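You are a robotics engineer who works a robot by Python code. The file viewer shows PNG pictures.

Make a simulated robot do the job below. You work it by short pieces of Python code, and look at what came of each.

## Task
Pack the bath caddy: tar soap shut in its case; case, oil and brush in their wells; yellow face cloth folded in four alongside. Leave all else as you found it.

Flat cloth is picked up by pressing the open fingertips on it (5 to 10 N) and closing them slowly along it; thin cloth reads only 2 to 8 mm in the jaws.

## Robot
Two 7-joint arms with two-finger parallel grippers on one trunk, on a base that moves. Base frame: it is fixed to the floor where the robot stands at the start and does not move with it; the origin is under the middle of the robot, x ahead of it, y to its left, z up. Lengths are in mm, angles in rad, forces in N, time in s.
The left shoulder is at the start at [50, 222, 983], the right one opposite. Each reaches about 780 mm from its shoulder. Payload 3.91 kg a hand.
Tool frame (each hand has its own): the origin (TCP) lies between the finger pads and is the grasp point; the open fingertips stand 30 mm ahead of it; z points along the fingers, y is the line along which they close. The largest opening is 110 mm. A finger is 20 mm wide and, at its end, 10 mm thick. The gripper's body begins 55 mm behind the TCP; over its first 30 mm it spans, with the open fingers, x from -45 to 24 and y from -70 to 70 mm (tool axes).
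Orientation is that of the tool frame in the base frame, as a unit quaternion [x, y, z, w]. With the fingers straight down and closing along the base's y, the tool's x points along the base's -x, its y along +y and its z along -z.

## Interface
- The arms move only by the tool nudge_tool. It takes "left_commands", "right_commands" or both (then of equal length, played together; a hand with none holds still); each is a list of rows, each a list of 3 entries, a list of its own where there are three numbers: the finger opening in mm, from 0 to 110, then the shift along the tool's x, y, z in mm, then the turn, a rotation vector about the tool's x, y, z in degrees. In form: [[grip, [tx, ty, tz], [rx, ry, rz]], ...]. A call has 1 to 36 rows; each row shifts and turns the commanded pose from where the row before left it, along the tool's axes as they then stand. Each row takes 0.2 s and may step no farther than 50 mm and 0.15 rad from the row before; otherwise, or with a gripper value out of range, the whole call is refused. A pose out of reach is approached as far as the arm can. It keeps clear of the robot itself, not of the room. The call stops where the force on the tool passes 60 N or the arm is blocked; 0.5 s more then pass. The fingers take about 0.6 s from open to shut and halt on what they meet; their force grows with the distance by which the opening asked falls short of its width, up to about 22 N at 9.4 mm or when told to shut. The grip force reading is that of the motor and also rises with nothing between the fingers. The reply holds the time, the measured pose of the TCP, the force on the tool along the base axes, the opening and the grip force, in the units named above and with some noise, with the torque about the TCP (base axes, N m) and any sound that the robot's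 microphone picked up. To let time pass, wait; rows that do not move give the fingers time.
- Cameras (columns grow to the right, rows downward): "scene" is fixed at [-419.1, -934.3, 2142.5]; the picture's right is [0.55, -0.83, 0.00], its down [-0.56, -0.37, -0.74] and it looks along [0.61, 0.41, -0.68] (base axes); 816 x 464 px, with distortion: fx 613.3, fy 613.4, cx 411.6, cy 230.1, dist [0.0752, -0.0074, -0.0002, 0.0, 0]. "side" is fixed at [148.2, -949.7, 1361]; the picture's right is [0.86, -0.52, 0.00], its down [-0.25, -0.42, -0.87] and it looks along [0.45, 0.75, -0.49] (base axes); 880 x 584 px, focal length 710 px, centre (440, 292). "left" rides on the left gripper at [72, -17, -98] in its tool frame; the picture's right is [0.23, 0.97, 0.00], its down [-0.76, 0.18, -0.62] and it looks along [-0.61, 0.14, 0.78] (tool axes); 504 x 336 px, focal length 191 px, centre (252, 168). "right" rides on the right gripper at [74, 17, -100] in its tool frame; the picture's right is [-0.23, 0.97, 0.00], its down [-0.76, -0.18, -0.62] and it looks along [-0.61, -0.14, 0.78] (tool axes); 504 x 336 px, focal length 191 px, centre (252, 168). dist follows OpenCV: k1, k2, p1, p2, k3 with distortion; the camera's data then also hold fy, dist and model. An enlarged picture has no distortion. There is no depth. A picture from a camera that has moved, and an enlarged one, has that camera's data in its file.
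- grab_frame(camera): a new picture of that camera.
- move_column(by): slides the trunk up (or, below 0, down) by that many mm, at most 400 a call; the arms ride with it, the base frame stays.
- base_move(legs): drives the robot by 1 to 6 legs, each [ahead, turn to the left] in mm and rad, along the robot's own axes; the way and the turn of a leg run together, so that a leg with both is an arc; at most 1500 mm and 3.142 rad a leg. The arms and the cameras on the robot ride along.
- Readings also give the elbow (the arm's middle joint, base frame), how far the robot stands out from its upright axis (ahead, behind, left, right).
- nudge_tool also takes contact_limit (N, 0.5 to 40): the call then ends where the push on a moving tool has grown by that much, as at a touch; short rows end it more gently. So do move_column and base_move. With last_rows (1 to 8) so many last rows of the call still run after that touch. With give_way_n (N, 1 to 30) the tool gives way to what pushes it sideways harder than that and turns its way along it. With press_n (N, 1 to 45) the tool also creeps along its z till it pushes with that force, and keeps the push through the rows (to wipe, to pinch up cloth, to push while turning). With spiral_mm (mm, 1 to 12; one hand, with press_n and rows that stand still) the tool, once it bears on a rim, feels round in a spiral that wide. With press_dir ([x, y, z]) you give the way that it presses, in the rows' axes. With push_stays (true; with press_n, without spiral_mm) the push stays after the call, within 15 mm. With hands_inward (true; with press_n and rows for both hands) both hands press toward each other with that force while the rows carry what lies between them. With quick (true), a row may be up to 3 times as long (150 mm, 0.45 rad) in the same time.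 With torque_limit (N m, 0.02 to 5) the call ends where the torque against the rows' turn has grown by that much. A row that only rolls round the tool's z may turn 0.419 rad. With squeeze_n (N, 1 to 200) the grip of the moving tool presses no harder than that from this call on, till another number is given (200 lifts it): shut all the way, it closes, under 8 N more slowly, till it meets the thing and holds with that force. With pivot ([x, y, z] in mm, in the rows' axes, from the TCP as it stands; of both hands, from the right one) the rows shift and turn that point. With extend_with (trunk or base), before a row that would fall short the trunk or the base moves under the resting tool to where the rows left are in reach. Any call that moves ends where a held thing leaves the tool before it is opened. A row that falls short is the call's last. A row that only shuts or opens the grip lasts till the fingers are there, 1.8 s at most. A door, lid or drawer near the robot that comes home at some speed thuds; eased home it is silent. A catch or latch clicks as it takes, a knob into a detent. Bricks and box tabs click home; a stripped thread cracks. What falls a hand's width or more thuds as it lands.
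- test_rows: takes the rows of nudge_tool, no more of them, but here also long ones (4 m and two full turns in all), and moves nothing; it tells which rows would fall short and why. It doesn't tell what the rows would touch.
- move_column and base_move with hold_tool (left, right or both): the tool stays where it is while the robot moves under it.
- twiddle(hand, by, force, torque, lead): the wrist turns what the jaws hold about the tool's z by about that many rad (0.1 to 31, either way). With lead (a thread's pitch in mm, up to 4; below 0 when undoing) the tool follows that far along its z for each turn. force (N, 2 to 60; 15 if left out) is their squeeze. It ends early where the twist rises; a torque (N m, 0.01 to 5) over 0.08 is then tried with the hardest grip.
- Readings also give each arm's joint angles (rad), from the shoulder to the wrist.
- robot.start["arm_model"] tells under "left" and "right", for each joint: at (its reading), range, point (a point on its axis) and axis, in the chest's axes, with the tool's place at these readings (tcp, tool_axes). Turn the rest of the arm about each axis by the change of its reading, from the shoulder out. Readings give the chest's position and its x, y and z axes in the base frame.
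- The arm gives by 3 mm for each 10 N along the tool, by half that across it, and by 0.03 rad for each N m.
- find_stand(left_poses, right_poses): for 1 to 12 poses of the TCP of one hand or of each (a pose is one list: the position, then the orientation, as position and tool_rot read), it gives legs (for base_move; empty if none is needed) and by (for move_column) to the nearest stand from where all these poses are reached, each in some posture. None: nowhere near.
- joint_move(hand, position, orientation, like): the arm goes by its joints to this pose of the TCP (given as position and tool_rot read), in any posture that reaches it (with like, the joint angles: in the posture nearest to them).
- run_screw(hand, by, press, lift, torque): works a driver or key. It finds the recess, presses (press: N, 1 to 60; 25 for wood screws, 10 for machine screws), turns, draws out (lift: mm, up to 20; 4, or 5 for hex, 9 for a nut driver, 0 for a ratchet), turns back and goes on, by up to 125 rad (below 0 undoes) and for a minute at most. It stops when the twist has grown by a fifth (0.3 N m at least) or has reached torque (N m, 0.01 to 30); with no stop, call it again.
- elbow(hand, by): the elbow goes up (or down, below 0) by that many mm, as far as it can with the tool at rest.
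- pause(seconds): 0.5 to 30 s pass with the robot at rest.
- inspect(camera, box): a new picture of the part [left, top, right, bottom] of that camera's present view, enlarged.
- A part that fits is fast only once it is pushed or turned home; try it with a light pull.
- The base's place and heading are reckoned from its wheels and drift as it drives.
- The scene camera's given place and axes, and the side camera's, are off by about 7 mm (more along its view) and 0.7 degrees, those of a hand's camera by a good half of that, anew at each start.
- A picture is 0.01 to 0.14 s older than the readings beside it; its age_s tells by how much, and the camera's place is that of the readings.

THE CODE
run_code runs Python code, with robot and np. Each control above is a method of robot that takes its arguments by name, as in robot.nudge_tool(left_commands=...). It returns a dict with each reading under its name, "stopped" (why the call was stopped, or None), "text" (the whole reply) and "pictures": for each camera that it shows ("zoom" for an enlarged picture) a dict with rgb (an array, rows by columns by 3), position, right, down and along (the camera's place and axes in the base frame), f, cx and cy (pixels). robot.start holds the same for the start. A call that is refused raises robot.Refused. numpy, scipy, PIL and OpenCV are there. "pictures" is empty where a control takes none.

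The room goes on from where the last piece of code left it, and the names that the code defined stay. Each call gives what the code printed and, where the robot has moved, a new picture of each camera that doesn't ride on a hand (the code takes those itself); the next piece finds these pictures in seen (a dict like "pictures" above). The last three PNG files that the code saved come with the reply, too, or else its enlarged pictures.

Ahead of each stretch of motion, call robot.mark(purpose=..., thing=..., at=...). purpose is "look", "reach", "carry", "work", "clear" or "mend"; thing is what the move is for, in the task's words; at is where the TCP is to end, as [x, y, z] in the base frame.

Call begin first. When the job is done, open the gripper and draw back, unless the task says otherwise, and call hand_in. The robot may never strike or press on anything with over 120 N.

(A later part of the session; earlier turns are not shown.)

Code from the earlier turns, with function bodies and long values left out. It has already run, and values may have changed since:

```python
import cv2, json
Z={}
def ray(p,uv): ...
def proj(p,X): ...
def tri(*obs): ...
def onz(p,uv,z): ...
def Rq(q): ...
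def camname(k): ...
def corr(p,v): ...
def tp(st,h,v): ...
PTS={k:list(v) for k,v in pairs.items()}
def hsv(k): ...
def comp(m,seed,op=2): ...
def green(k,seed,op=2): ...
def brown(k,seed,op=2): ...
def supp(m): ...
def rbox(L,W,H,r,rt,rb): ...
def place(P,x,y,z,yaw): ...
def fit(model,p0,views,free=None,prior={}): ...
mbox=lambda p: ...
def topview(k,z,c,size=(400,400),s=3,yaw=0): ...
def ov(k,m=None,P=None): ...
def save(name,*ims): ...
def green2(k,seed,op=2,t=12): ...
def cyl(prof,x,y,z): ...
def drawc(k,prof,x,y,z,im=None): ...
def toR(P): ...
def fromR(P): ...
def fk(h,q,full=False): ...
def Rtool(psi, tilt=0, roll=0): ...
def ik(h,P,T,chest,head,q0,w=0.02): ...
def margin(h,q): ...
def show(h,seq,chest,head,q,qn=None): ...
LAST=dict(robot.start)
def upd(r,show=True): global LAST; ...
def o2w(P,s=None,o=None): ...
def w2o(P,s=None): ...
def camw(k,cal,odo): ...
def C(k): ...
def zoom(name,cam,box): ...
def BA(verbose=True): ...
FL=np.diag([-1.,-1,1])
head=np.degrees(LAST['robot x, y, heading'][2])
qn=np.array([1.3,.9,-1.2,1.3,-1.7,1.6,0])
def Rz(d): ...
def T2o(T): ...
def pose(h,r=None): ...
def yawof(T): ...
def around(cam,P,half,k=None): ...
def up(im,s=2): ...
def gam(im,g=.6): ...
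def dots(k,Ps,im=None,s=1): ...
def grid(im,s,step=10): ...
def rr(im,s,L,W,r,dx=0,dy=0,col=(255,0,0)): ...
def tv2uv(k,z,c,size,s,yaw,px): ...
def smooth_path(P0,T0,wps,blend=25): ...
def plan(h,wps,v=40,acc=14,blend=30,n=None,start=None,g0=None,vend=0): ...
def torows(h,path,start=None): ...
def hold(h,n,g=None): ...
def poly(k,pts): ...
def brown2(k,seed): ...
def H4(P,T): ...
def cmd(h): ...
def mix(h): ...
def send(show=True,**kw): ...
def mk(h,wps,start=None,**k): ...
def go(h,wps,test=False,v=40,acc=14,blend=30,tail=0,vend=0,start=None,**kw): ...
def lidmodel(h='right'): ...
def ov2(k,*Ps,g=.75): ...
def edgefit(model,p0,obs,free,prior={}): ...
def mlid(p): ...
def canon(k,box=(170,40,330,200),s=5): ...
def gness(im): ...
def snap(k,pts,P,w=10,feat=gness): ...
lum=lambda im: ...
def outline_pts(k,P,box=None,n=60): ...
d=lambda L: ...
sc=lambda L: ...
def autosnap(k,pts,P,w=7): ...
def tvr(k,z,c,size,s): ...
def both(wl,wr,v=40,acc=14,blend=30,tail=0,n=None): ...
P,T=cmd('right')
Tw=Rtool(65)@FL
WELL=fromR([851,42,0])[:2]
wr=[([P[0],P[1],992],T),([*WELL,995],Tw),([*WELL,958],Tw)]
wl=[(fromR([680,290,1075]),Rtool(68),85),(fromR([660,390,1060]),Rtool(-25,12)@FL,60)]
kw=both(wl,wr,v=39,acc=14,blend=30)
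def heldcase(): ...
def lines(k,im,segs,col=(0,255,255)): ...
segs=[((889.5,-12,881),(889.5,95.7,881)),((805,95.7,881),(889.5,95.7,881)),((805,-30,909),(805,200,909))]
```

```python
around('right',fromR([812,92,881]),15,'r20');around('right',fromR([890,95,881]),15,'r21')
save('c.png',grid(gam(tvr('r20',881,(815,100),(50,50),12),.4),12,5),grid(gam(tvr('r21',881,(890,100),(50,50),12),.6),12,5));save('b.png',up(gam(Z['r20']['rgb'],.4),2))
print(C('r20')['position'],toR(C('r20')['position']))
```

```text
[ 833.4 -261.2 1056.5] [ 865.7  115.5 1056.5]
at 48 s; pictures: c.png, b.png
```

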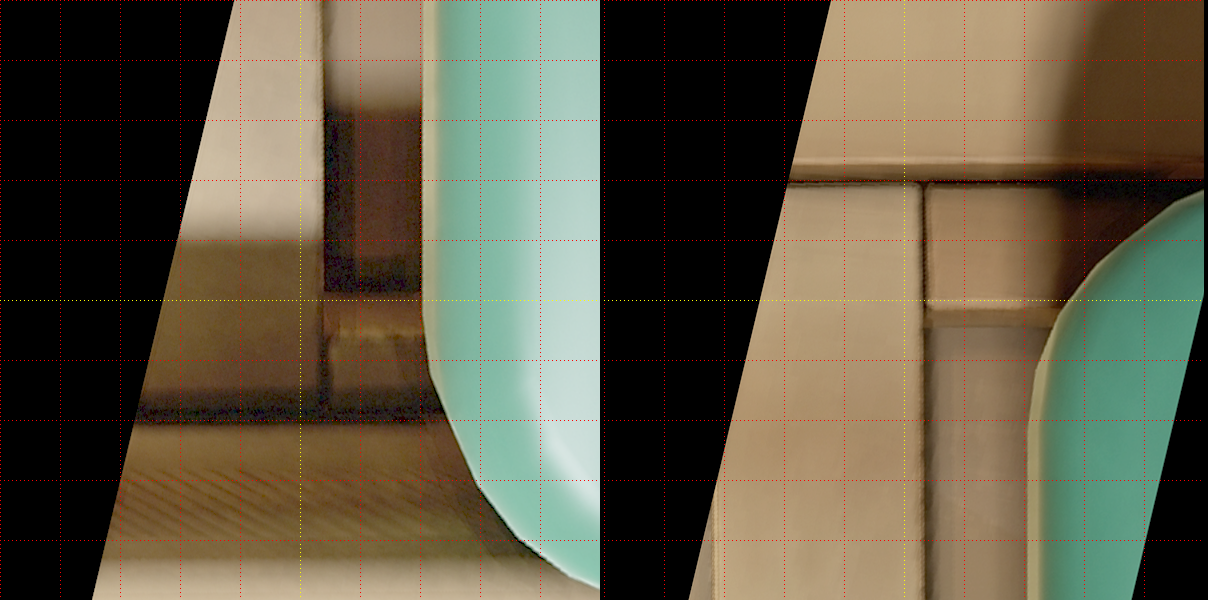

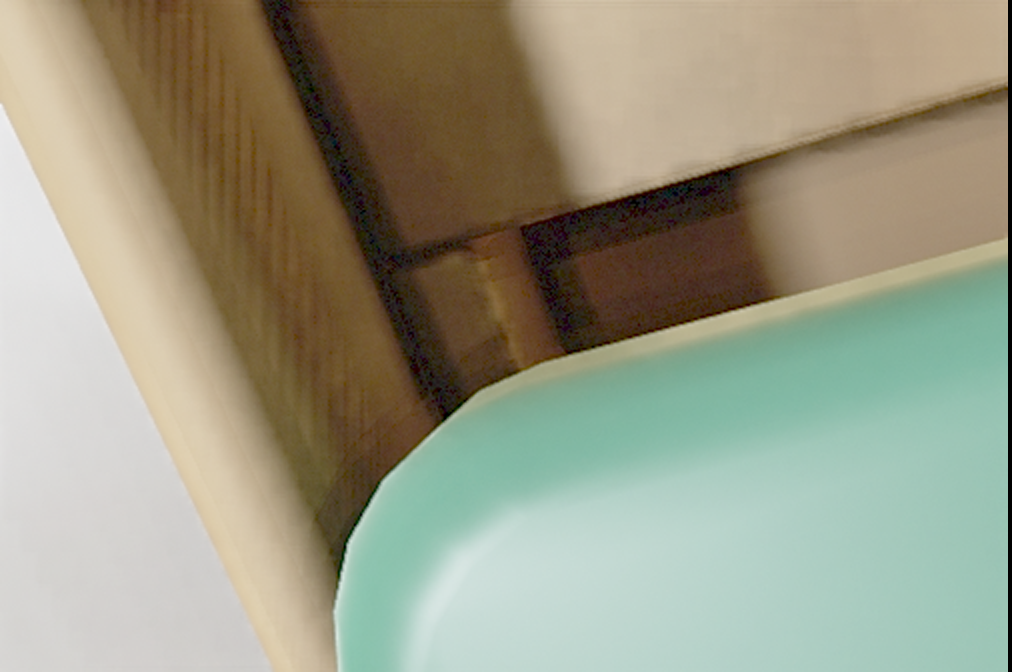

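```python
W2=fromR([850.7,44,0])[:2]
rows=mk('right',[([*W2,951],Tw),([*W2,939.8],Tw)],start=mix('right'),v=4.5,acc=3,blend=2)
r=send(right_commands=rows,contact_limit=3)
around('side',[*WELL,895],65,'d15');around('right',[*WELL,900],100,'r17')
save('b.png',lines('d15',ov2('d15',*heldcase()),segs),up(gam(Z['r17']['rgb'],.7),1.7))
```

```text
right 6 rows; world [ 789.1 -320.   940. ] room [850.4  43.5 940. ] yaw -115.0 zaxis [0.003, -0.001, -1.0] F [-0.7, 1.7, 0.3] tq [0.08, 0.08, -0.03] gap 79.3 21.9 q [1.5, 0.25, -1.35, 0.99, -1.75, 1.7, -0.76]
right joints allow a turn about the tool's z of: [3.84, -2.094] | stops so far: 1 t 49.2
   meas-cmd [-0.9 -0.7 -0.6] 0.0029
at 49 s; pictures: scene, side, b.png
```

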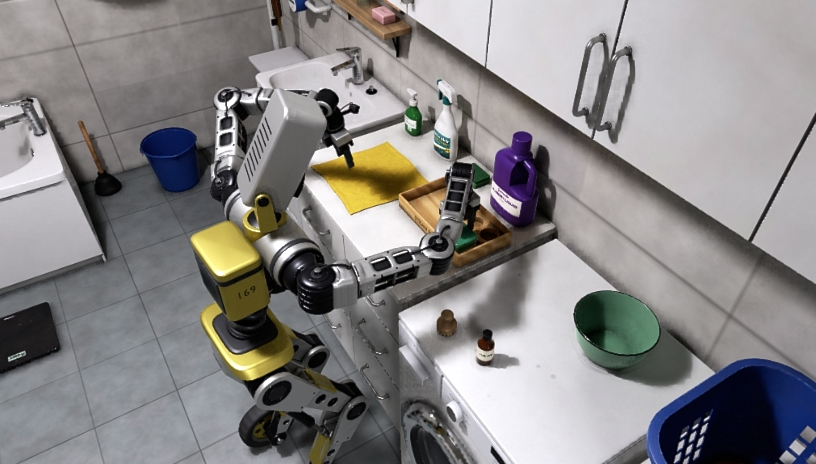

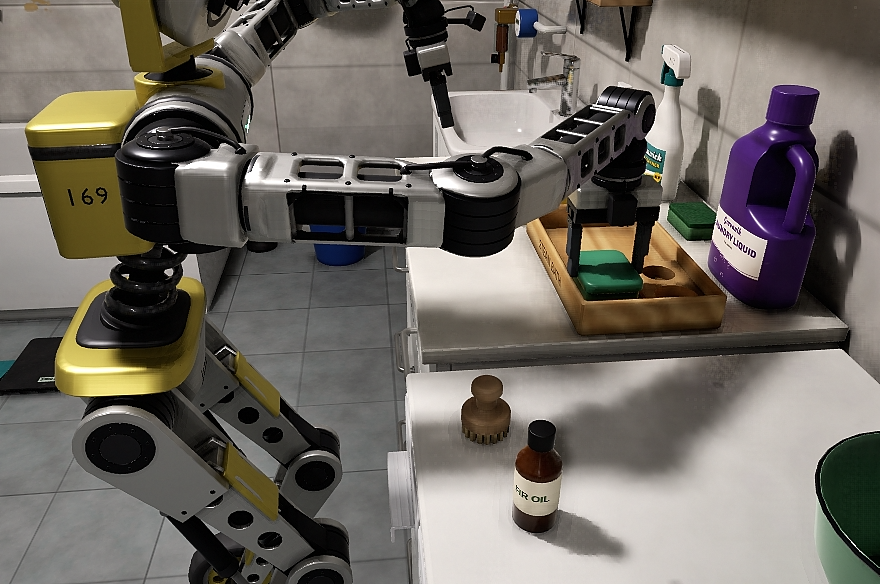

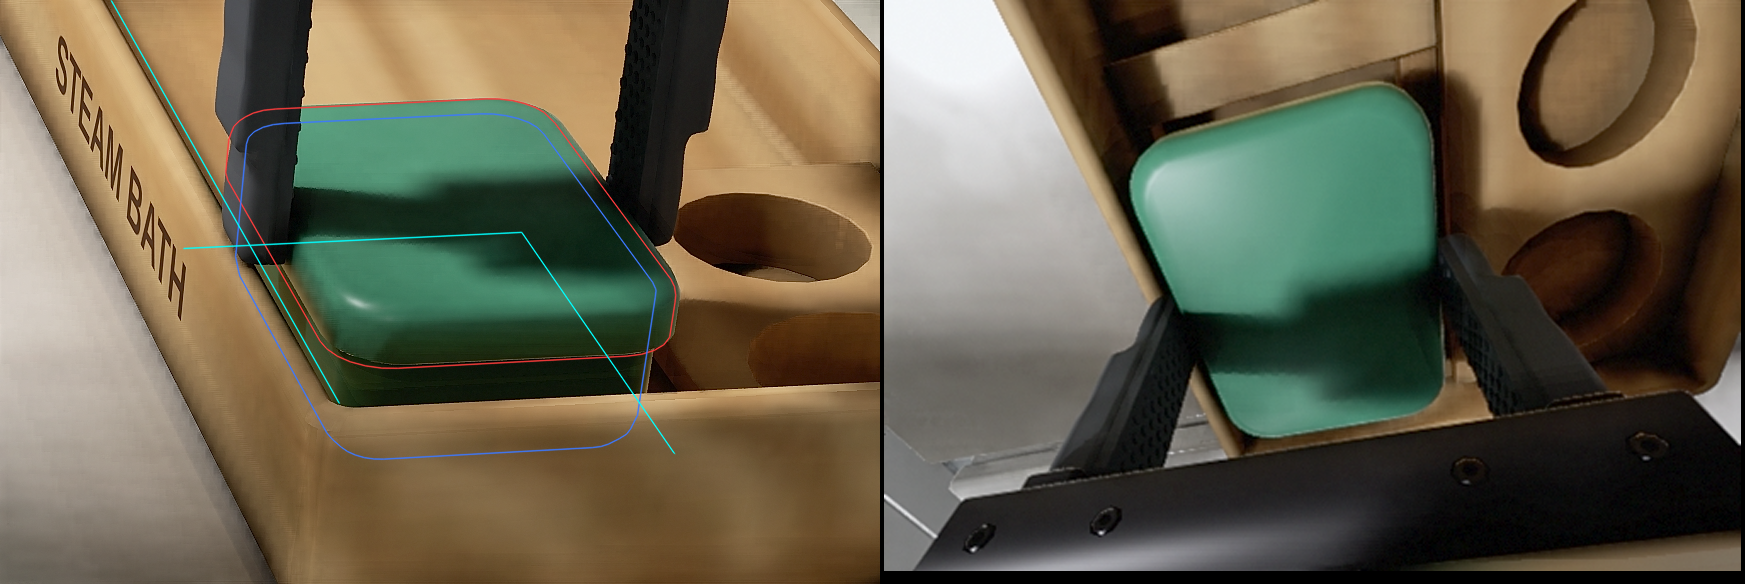

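```python
robot.mark(purpose='clear',thing='soap case',at=w2o([*W2,1000]).tolist())
r=send(right_commands=[[83,[0,0,-.5],[0,0,0]],[86,[0,0,0],[0,0,0]],[88,[0,0,0],[0,0,0]]])
around('side',[*WELL,895],65,'d15');around('right',[*WELL,900],100,'r17')
def wellcase(u=850.6,v=43.5,z=866): 
    c=fromR([u,v,0]);return place(rbox(107.1,79.3,13.4,13.8,4.1,.7),c[0],c[1],z+28.4,65),place(rbox(99.3,72,38.6,12,1,7.5),c[0],c[1],z,65)
save('b.png',ov2('d15',*wellcase()),up(ov2('r17',*wellcase()),1.7))
```

```text
right 3 rows; world [ 789.1 -320.3  939.9] room [850.5  43.2 939.9] yaw -115.2 zaxis [0.0, 0.0, -1.0] F [0.3, 0.2, 0.0] tq [0.01, 0.05, 0.0] gap 86.3 0.1 q [1.5, 0.25, -1.35, 0.98, -1.74, 1.7, -0.77]
left_mean force: [0.36, 0.03, -0.22] | right_mean force: [-0.07, 0.0, -0.2] | right joints allow a turn about the tool's z of: [3.84, -2.094] | stops so far: 1 t 50.0
   meas-cmd [-0.9 -1.  -1.2] 0.0037
at 50 s; pictures: scene, side, b.png
```

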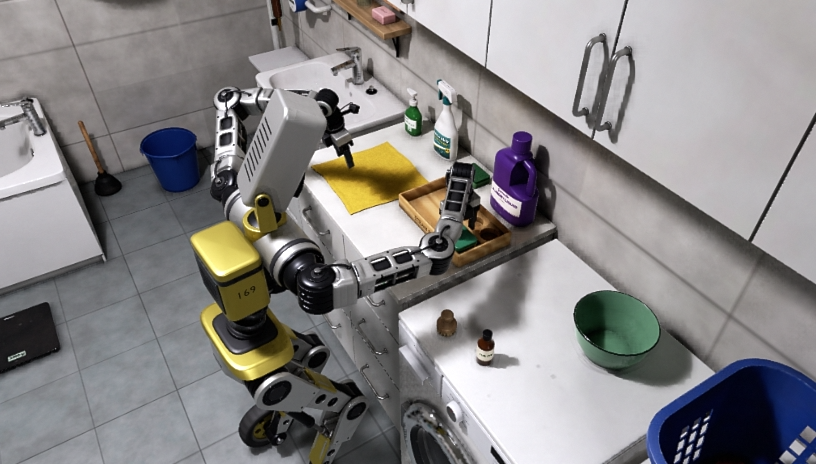

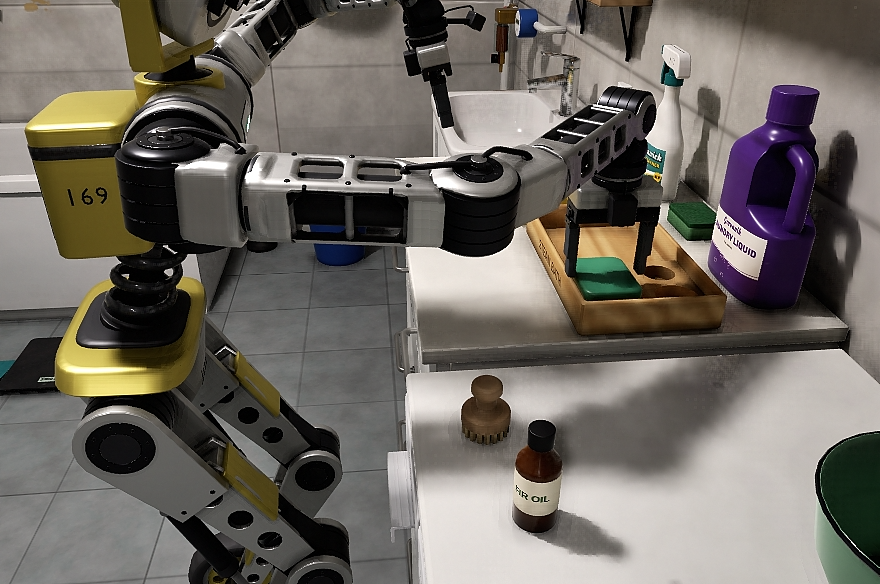

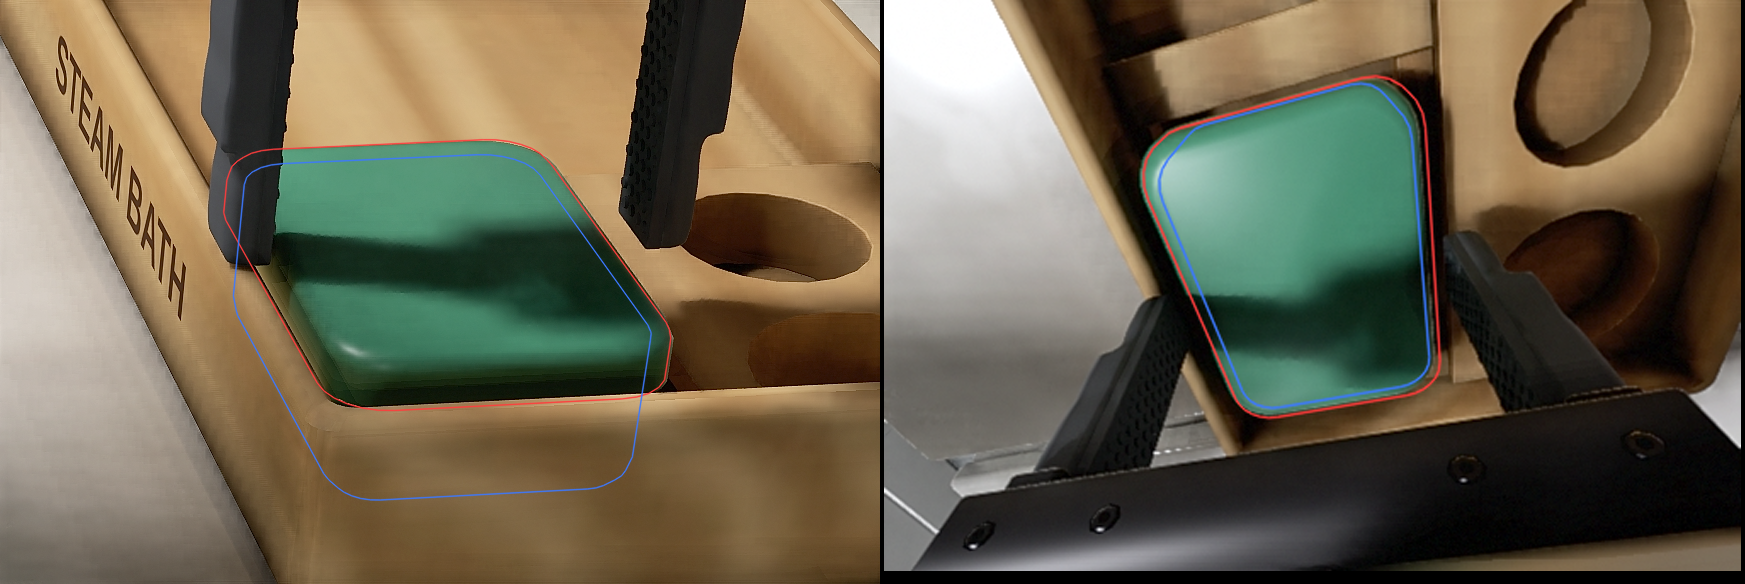

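```python
around('side',[474,-582,900],65,'d16');around('scene',[490,-520,890],90,'s16');around('side',[506,-452,880],50,'d17')
oilp=[(19,0),(21,2),(21,68),(11.5,88),(11.5,109)];brp=[(25,0),(26.5,14),(26.5,26),(16.5,49),(16.5,58),(11,64)]
im=drawc('d16',oilp,473.8,-582.3,847.8);im3=drawc('d17',brp,506.4,-451.9,847.8)
im2=drawc('s16',oilp,473.8,-582.3,847.8);im2=drawc('s16',brp,506.4,-451.9,847.8,im2)
save('b.png',im[:,250:650],im3[:,200:700],im2)
chest=np.array(LAST['chest position']);q=np.array(LAST['right_joint angles'])
seq=[(n,P,Rtool(psi,t)@FL) for n,P,psi,t in(('up',[850,43,990],65,0),('mid',[750,-170,1030],48,15),('oilup',[672,-335,1000],30,28),('oil',[671,-335,921],30,28),('mid',[800,-130,1020],8,28),('oilw',[936,75,1010],-15,28),('oilw',[936,75,939],-15,28),('mid',[800,-70,1020],10,28),('brush',[645,-202,990],40,28),('brush',[645,-202,915],40,28),('bw',[936,9,990],-27,28),('bw',[936,9,935],-27,28))]
_=show('right',seq,chest,head,q,qn)
```

```text
up [1.58, 0.25, -1.3, 0.98, -1.72, 1.79, -0.77] err 0.0 m 0.21 elbow [ 639.4 -144.8 1119.1]
mid [1.46, 1.12, -1.09, 1.69, -1.42, 1.74, -0.58] err 0.0 m 0.27 elbow [ 510.8 -362.4 1105.8]
oilup [1.44, 1.75, -1.29, 1.75, -1.15, 1.41, -0.87] err 0.0 m 0.6 elbow [ 335.8 -414.3 1122.4]
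oil [1.34, 1.76, -1.46, 1.76, -1.15, 1.15, -0.98] err 0.0 m 0.75 elbow [ 333.3 -414.2 1123.3]
mid [1.54, 1.11, -1.28, 1.8, -1.62, 1.35, 0.2] err 0.0 m 0.66 elbow [ 513.8 -360.4 1113.1]
oilw [1.61, 0.21, -1.38, 0.95, -1.95, 1.36, 0.65] err 0.0 m 0.62 elbow [ 640.  -134.  1127.1]
oilw [1.47, 0.23, -1.39, 0.98, -2.04, 1.26, 0.69] err 0.0 m 0.63 elbow [ 639.  -138.6 1087.9]
mid [1.45, 0.95, -1.17, 1.82, -1.72, 1.42, 0.32] err 0.0 m 0.59 elbow [ 549.5 -330.5 1098.4]
brush [1.44, 1.69, -1.28, 2.14, -1.2, 1.29, -0.61] err 0.0 m 0.37 elbow [ 353.  -414.2 1120.5]
brush [1.29, 1.7, -1.42, 2.15, -1.31, 1.05, -0.69] err 0.0 m 0.37 elbow [ 353.  -414.2 1120.3]
bw [1.58, 0.37, -1.41, 1.08, -2.01, 1.39, 0.84] err 0.0 m 0.62 elbow [ 634.1 -178.9 1117.3]
bw [1.47, 0.37, -1.41, 1.1, -2.08, 1.31, 0.87] err 0.0 m 0.69 elbow [ 632.6 -180.7 1086.6]
at 50 s; pictures: b.png
```

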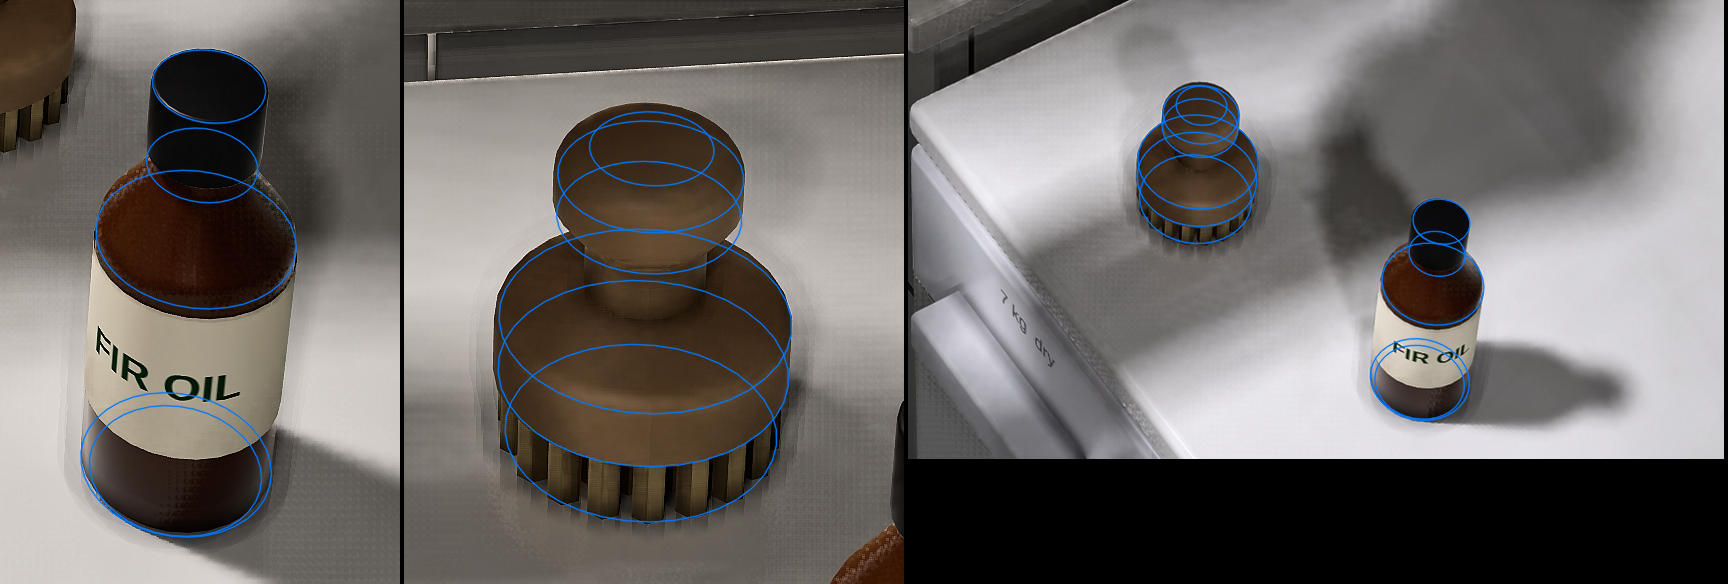

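```python
OIL=np.array([473.8,-582.3,903.]);To=Rtool(35,28)@FL;Go=OIL-16*To[:,2]
P,T=cmd('right')
wps=[([P[0],P[1],985],T,88),(fromR([755,-170,1030]),Rtool(50,14)@FL,75),(Go+[0,0,95],To,66),(Go,To,66)]
rows=go('right',wps,test=True,v=42,acc=14,blend=35)
```

```text
17 every row is in reach
at 50 s; pictures: scene, side
```

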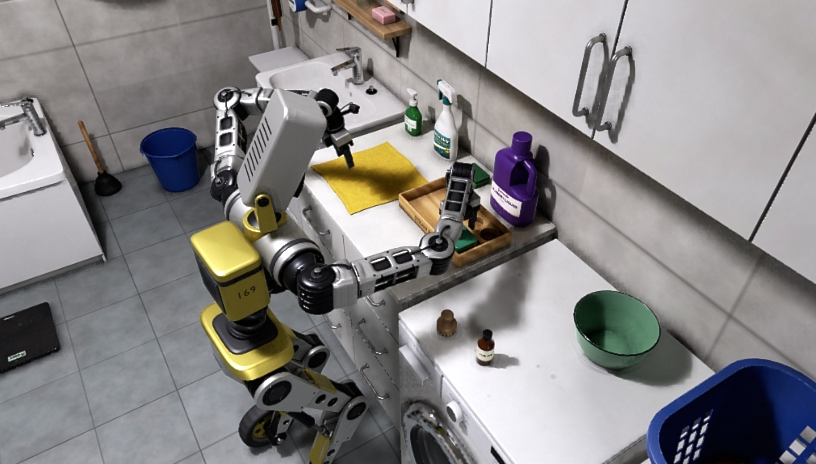

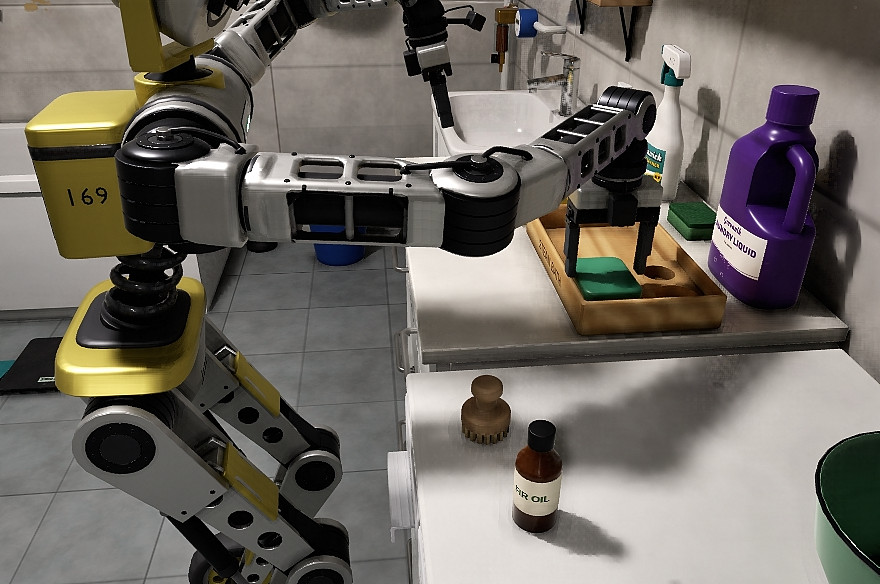

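```python
robot.mark(purpose='reach',thing='fir oil bottle',at=w2o(Go).tolist())
r=go('right',wps[:-1]+[(Go+[0,0,55],To,66)],v=42,acc=14,blend=35)
around('right',[473.8,-582.3,915],70,'r22')
save('b.png',up(drawc('r22',oilp,473.8,-582.3,847.8,gam(Z['r22']['rgb'],.7).copy()),2))
```

```text
right 15 rows; world [ 466.6 -586.3  970.1] room [ 670.7 -334.1  970.1] yaw -145.0 zaxis [0.388, 0.267, -0.882] F [-0.4, -0.1, -1.0] tq [0.03, 0.02, 0.01] gap 66.4 0.0 q [1.17, 1.76, -1.15, 1.74, -1.09, 1.3, -1.01]
right joints allow a turn about the tool's z of: [4.014, -1.92] | stops so far: 1 t 53.5
   meas-cmd [-1.   0.3 -2. ] 0.0048
at 53 s; pictures: scene, side, b.png
```

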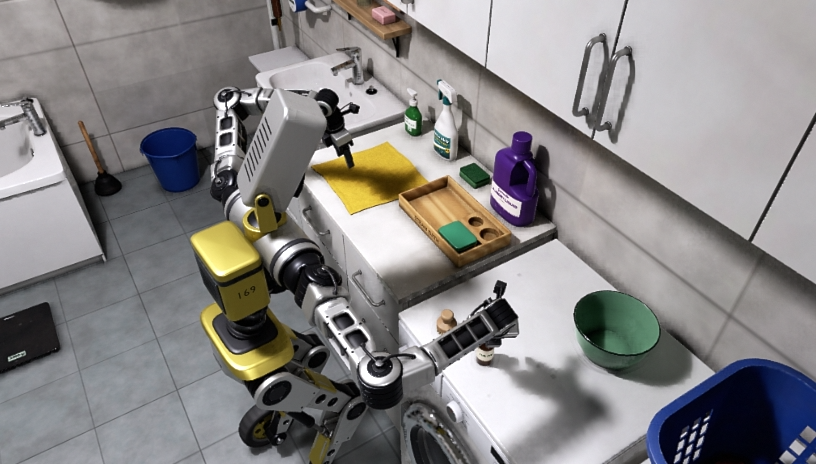

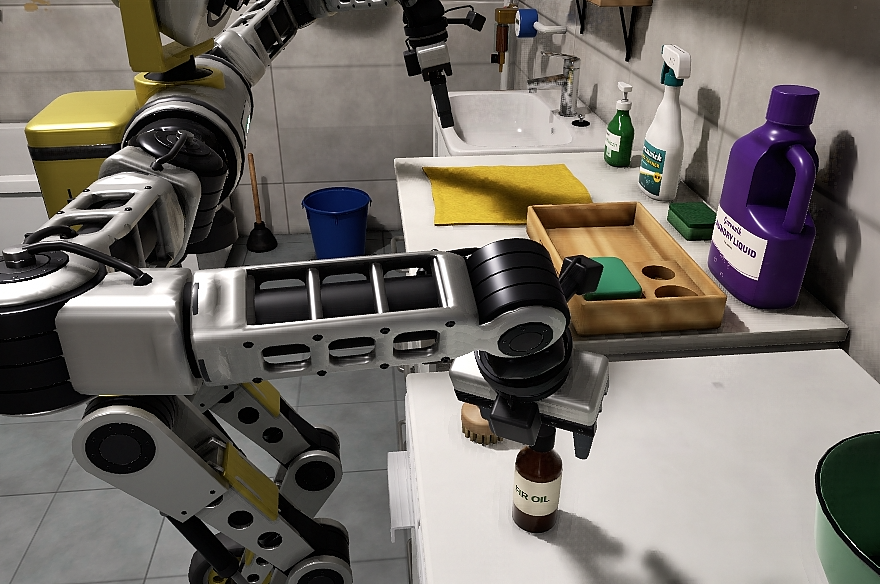

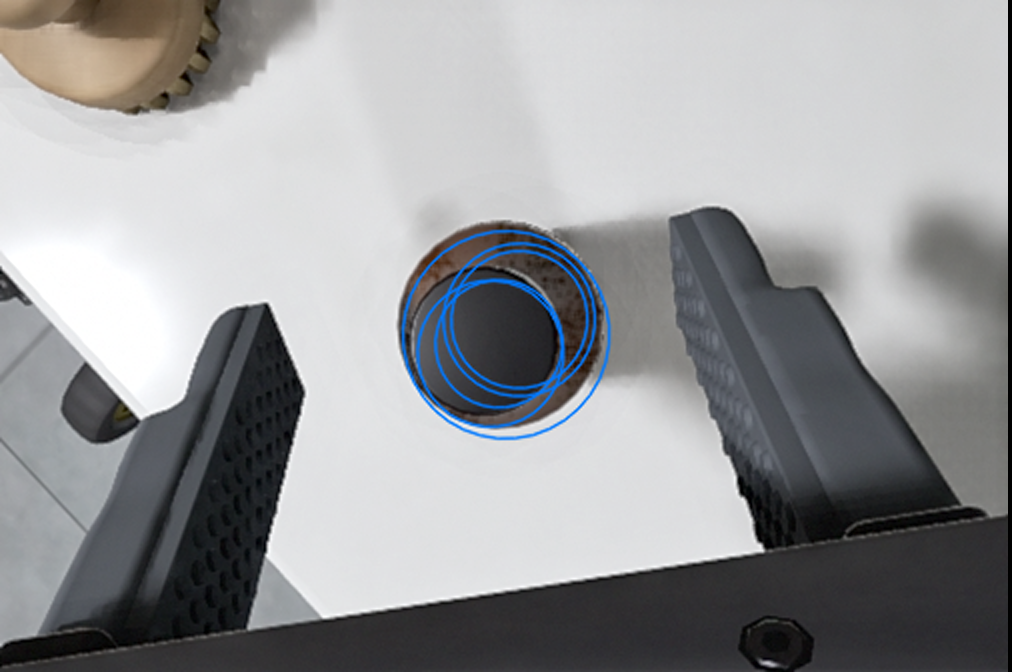

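```python
PTS['cap'].append(('r22',(486/2-.25,342/2-.25)))
rows=mk('right',[(Go+[1.2,.3,1],To,60)],v=22,acc=9)+hold('right',1,0)
r=send(right_commands=rows)
around('right',[473.8,-582.3,915],70,'r23');around('side',[474,-582,880],65,'d16')
save('b.png',up(drawc('r23',oilp,473.8,-582.3,847.8,gam(Z['r23']['rgb'],.7).copy()),1.7),drawc('d16',oilp,473.8,-582.3,847.8))
Pg,Tg=pose('right');oil_t=(np.array([473.8,-582.3,847.8])-Pg)@Tg;oil_ax=np.array([0,0,1.])@Tg;print(oil_t,np.round(oil_ax,3).tolist())
```

```text
right 6 rows; world [ 469.2 -586.   917.7] room [ 672.9 -332.8  917.7] yaw -145.3 zaxis [0.39, 0.266, -0.881] F [-0.1, 0.8, 0.3] tq [0.03, 0.01, 0.03] gap 41.0 21.8 q [1.09, 1.74, -1.26, 1.74, -1.09, 1.13, -1.08]
right joints allow a turn about the tool's z of: [4.014, -1.92] | stops so far: 1 t 55.4
   meas-cmd [ 0.4  0.3 -0.4] 0.0074
[-27.9  -0.7  64.4] [0.472, 0.004, -0.881]
at 55 s; pictures: scene, side, b.png
```

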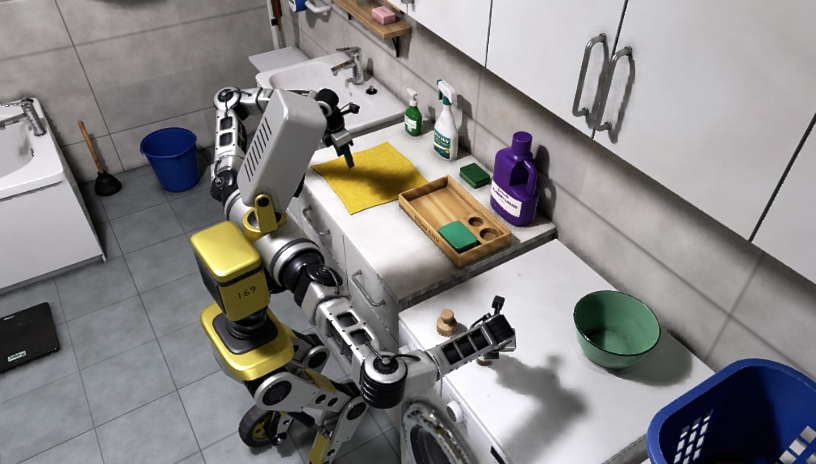

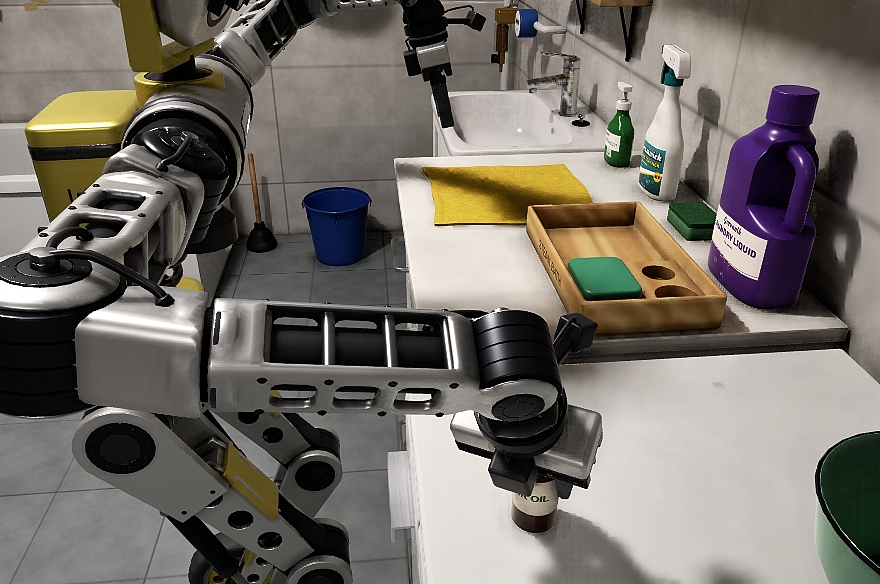

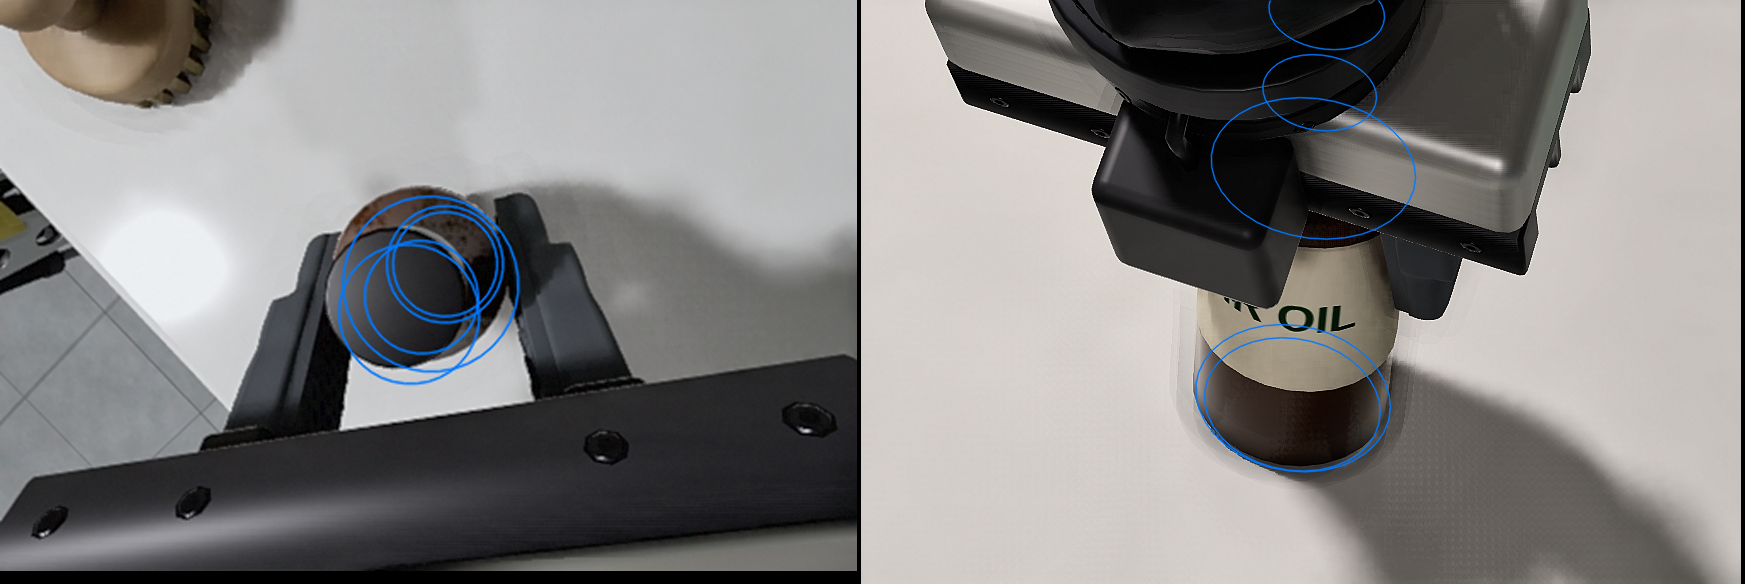

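```python
Tow=Rz(-50)@cmd('right')[1];OW=fromR([944.6,77,0])
ot=np.array([-27.0,0,64.9])
def tcp_for(base,T,t): return np.array(base,float)-T@t
P,T=cmd('right');Ph=tcp_for([OW[0],OW[1],894],Tow,ot)
robot.mark(purpose='carry',thing='fir oil bottle to its well',at=w2o(Ph-[0,0,28]).tolist())
wps=[([P[0],P[1],1008],T),([Ph[0],Ph[1],1015],Tow),(Ph,Tow)]
r=go('right',wps,v=40,acc=12,blend=32)
around('side',[OW[0],OW[1],915],60,'d18');around('scene',[OW[0],OW[1],915],60,'s18');around('right',[OW[0],OW[1],900],60,'r24')
def heldcyl(k,prof,t,ax,im,col=(255,60,60)):
    P,T=pose('right');b=P+T@t;a=T@ax
    for r_,h_ in prof:
        c=b+a*h_;cv2.polylines(im,[np.round(proj(C(k),cyl([(r_,0)],*c))*8).astype(np.int32)],True,col,1,cv2.LINE_AA,3)
    return im
ims=[heldcyl(k,oilp,ot,oil_ax,drawc(k,[(23.4,0)],OW[0],OW[1],886.5,gam(Z[k]['rgb'],.75).copy())) for k in('d18','s18','r24')]
save('b.png',ims[0][:,150:750],up(ims[1][:,250:600],1.4),up(ims[2][:,100:420],1.7))
```

```text
right 19 rows; world [ 882.3 -327.3  962.8] room [937.9  76.2 962.8] yaw 164.8 zaxis [0.452, -0.121, -0.884] F [-0.6, 0.0, -1.7] tq [-0.02, 0.01, 0.02] gap 41.0 21.6 q [1.48, 0.19, -1.29, 0.94, -2.09, 1.33, 0.65]
right joints allow a turn about the tool's z of: [2.443, -3.665] | stops so far: 1 t 59.6
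   meas-cmd [ 0.   0.4 -1.2] 0.004
at 60 s; pictures: scene, side, b.png
```

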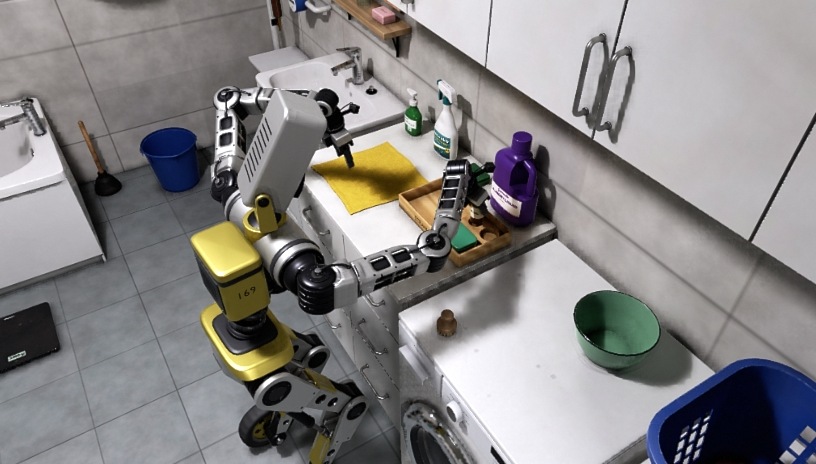

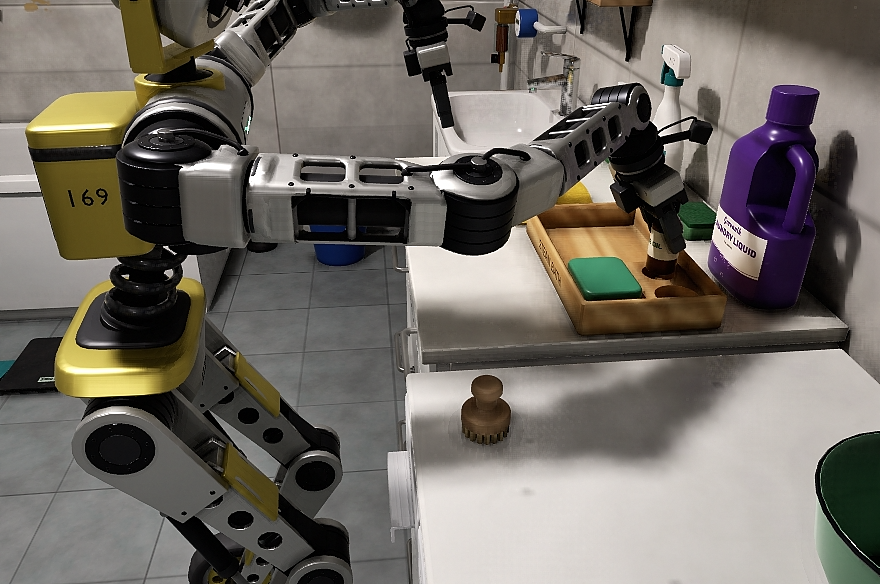

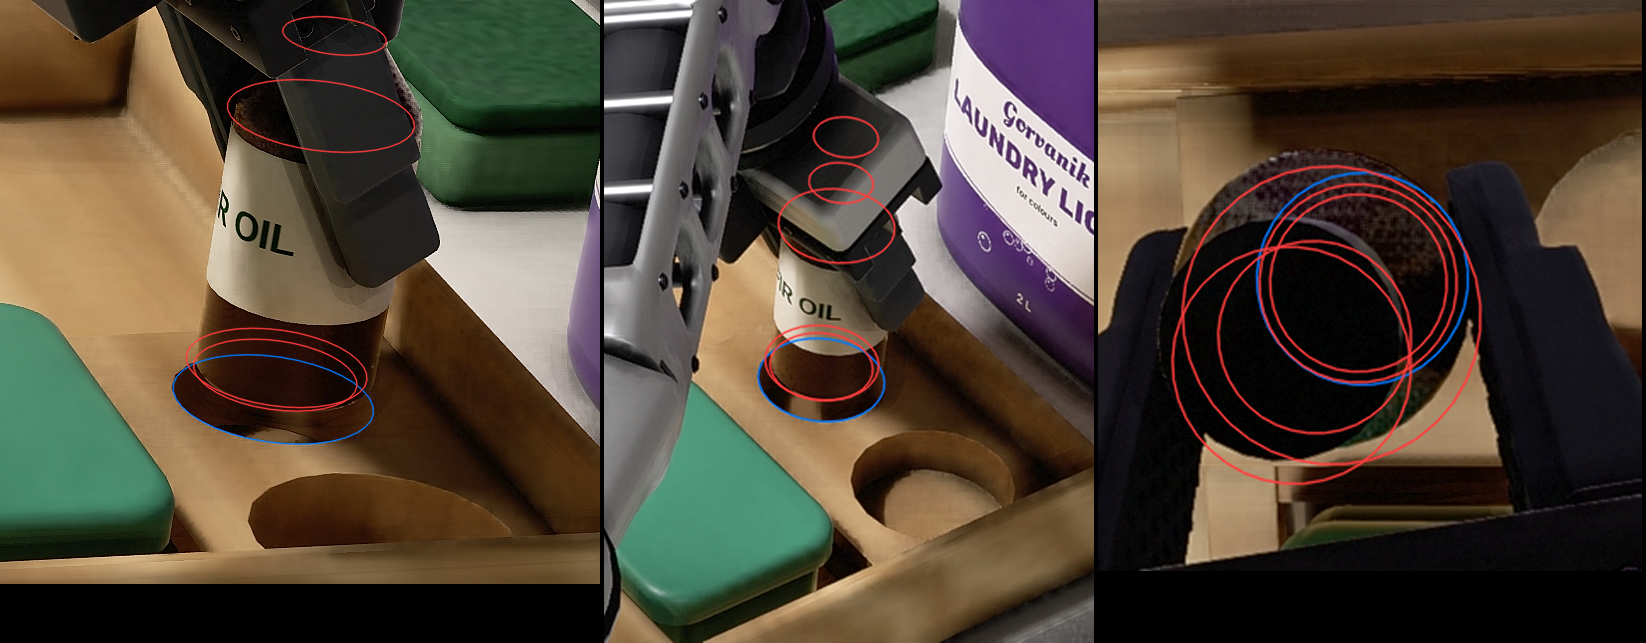

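```python
P,T=cmd('right');P2=P+fromR([-2.2,0,0])
rows=mk('right',[(P2-[0,0,3],T),(P2-[0,0,31],T)],v=4,acc=2,blend=1)
r=send(right_commands=rows,contact_limit=4)
around('side',[OW[0],OW[1],915],60,'d18');around('scene',[OW[0],OW[1],915],60,'s18')
ot2=ot+fromR([2.3,0,0])@T
print('bottle base',toR(pose('right')[0]+pose('right')[1]@ot2))
ims=[heldcyl(k,oilp,ot2,oil_ax,drawc(k,[(23.4,0)],OW[0],OW[1],886.5,gam(Z[k]['rgb'],.75).copy())) for k in('d18','s18')]
save('b.png',ims[0][:,150:750],up(ims[1][:,250:600],1.4))
```

```text
right 10 rows; world [ 881.2 -327.1  935.3] room [936.9  75.9 935.3] yaw 165.0 zaxis [0.461, -0.12, -0.879] F [0.9, -0.6, 0.3] tq [-0.03, 0.02, -0.02] gap 41.0 22.0 q [1.43, 0.21, -1.31, 0.97, -2.11, 1.28, 0.67]
right joints allow a turn about the tool's z of: [2.443, -3.665] | stops so far: 1 | stopped in row 10 (right hand): the force on the tool changed by as much as was asked; the commanded pose now lies on the row's line, as far along as the tool got t 62.3
bottle base [946.2  77.5 865.4]
at 62 s; pictures: scene, side, b.png
```

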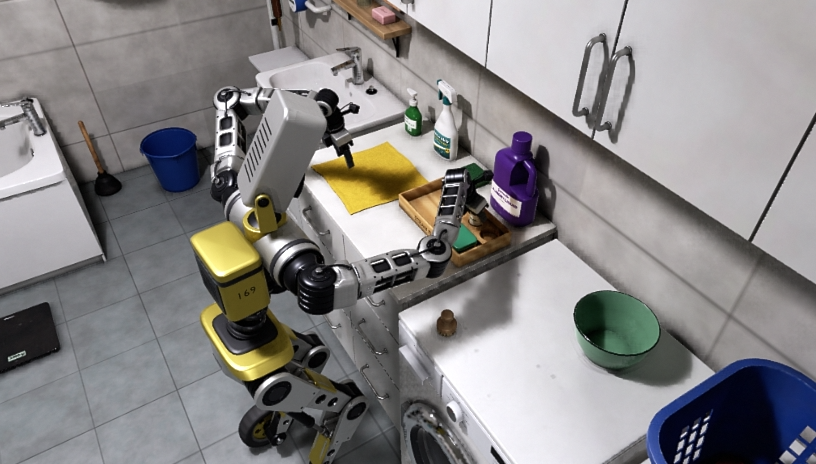

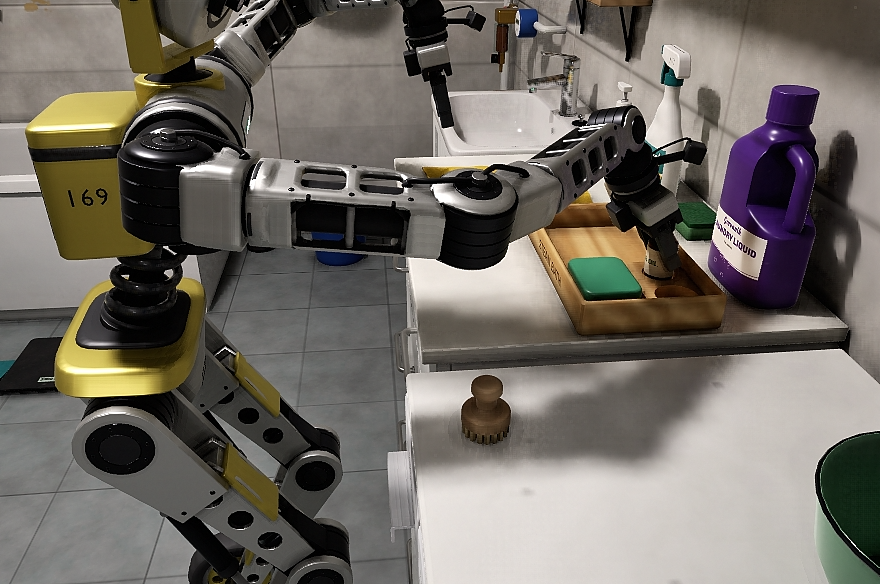

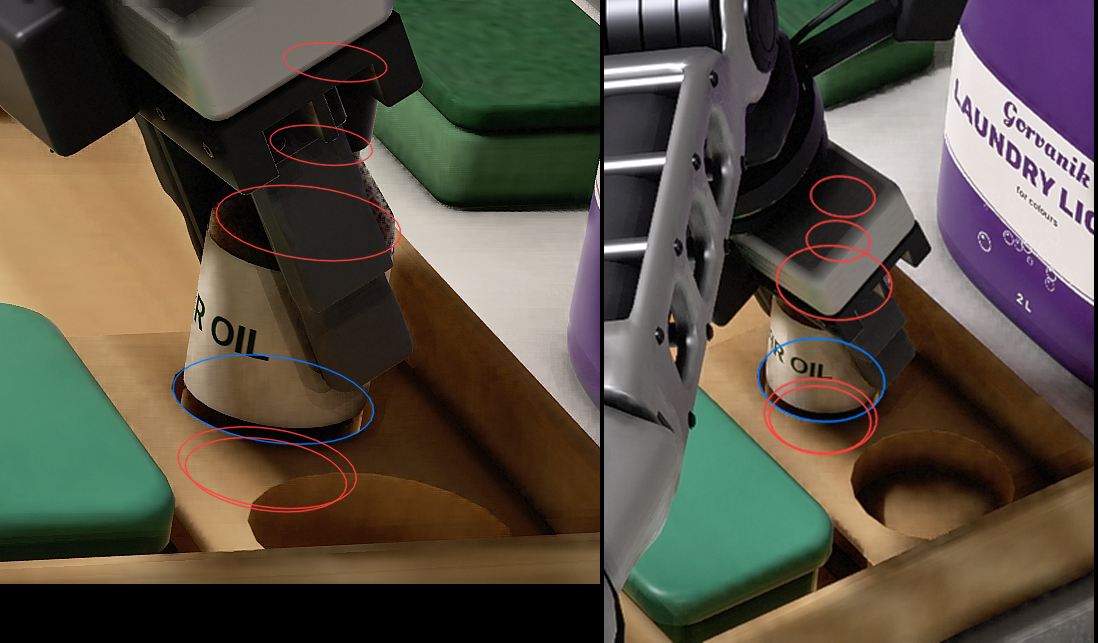

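```python
robot.mark(purpose='clear',thing='fir oil bottle',at=w2o(pose('right')[0]-70*T[:,2]).tolist())
r=send(right_commands=hold('right',2,56),show=False)
BR=np.array([506.1,-451.8,903.]);Tb=Rtool(35,28)@FL;Gb=BR-18*Tb[:,2]
P,T=cmd('right')
robot.mark(purpose='reach',thing='brush',at=w2o(Gb).tolist())
wps=[(P-80*T[:,2]+[0,0,8],T,58),(Gb+[0,0,80]-15*Tb[:,2],Tb,58),(Gb+[0,0,38],Tb,58)]
r=go('right',wps,v=42,acc=13,blend=30)
around('right',[506.1,-451.8,895],60,'r25');around('side',[506,-452,890],55,'d17')
brp=[(25.5,0),(26.8,14),(26.8,26),(16.8,52),(16.8,59),(11,66)]
save('b.png',up(drawc('r25',brp,506.1,-451.8,847.8,gam(Z['r25']['rgb'],.7).copy()),1.7),drawc('d17',brp,506.1,-451.8,847.8))
```

```text
right 16 rows; world [ 497.2 -455.8  956.7] room [ 643.2 -203.   956.7] yaw -145.3 zaxis [0.388, 0.267, -0.882] F [-0.3, -0.8, 1.0] tq [0.0, 0.01, 0.0] gap 58.2 0.0 q [1.12, 1.73, -1.12, 2.19, -1.26, 1.11, -0.55]
right joints allow a turn about the tool's z of: [3.491, -2.443] | stops so far: 1 t 66.6
   meas-cmd [-2.   0.8 -0.2] 0.0055
at 67 s; pictures: scene, side, b.png
```

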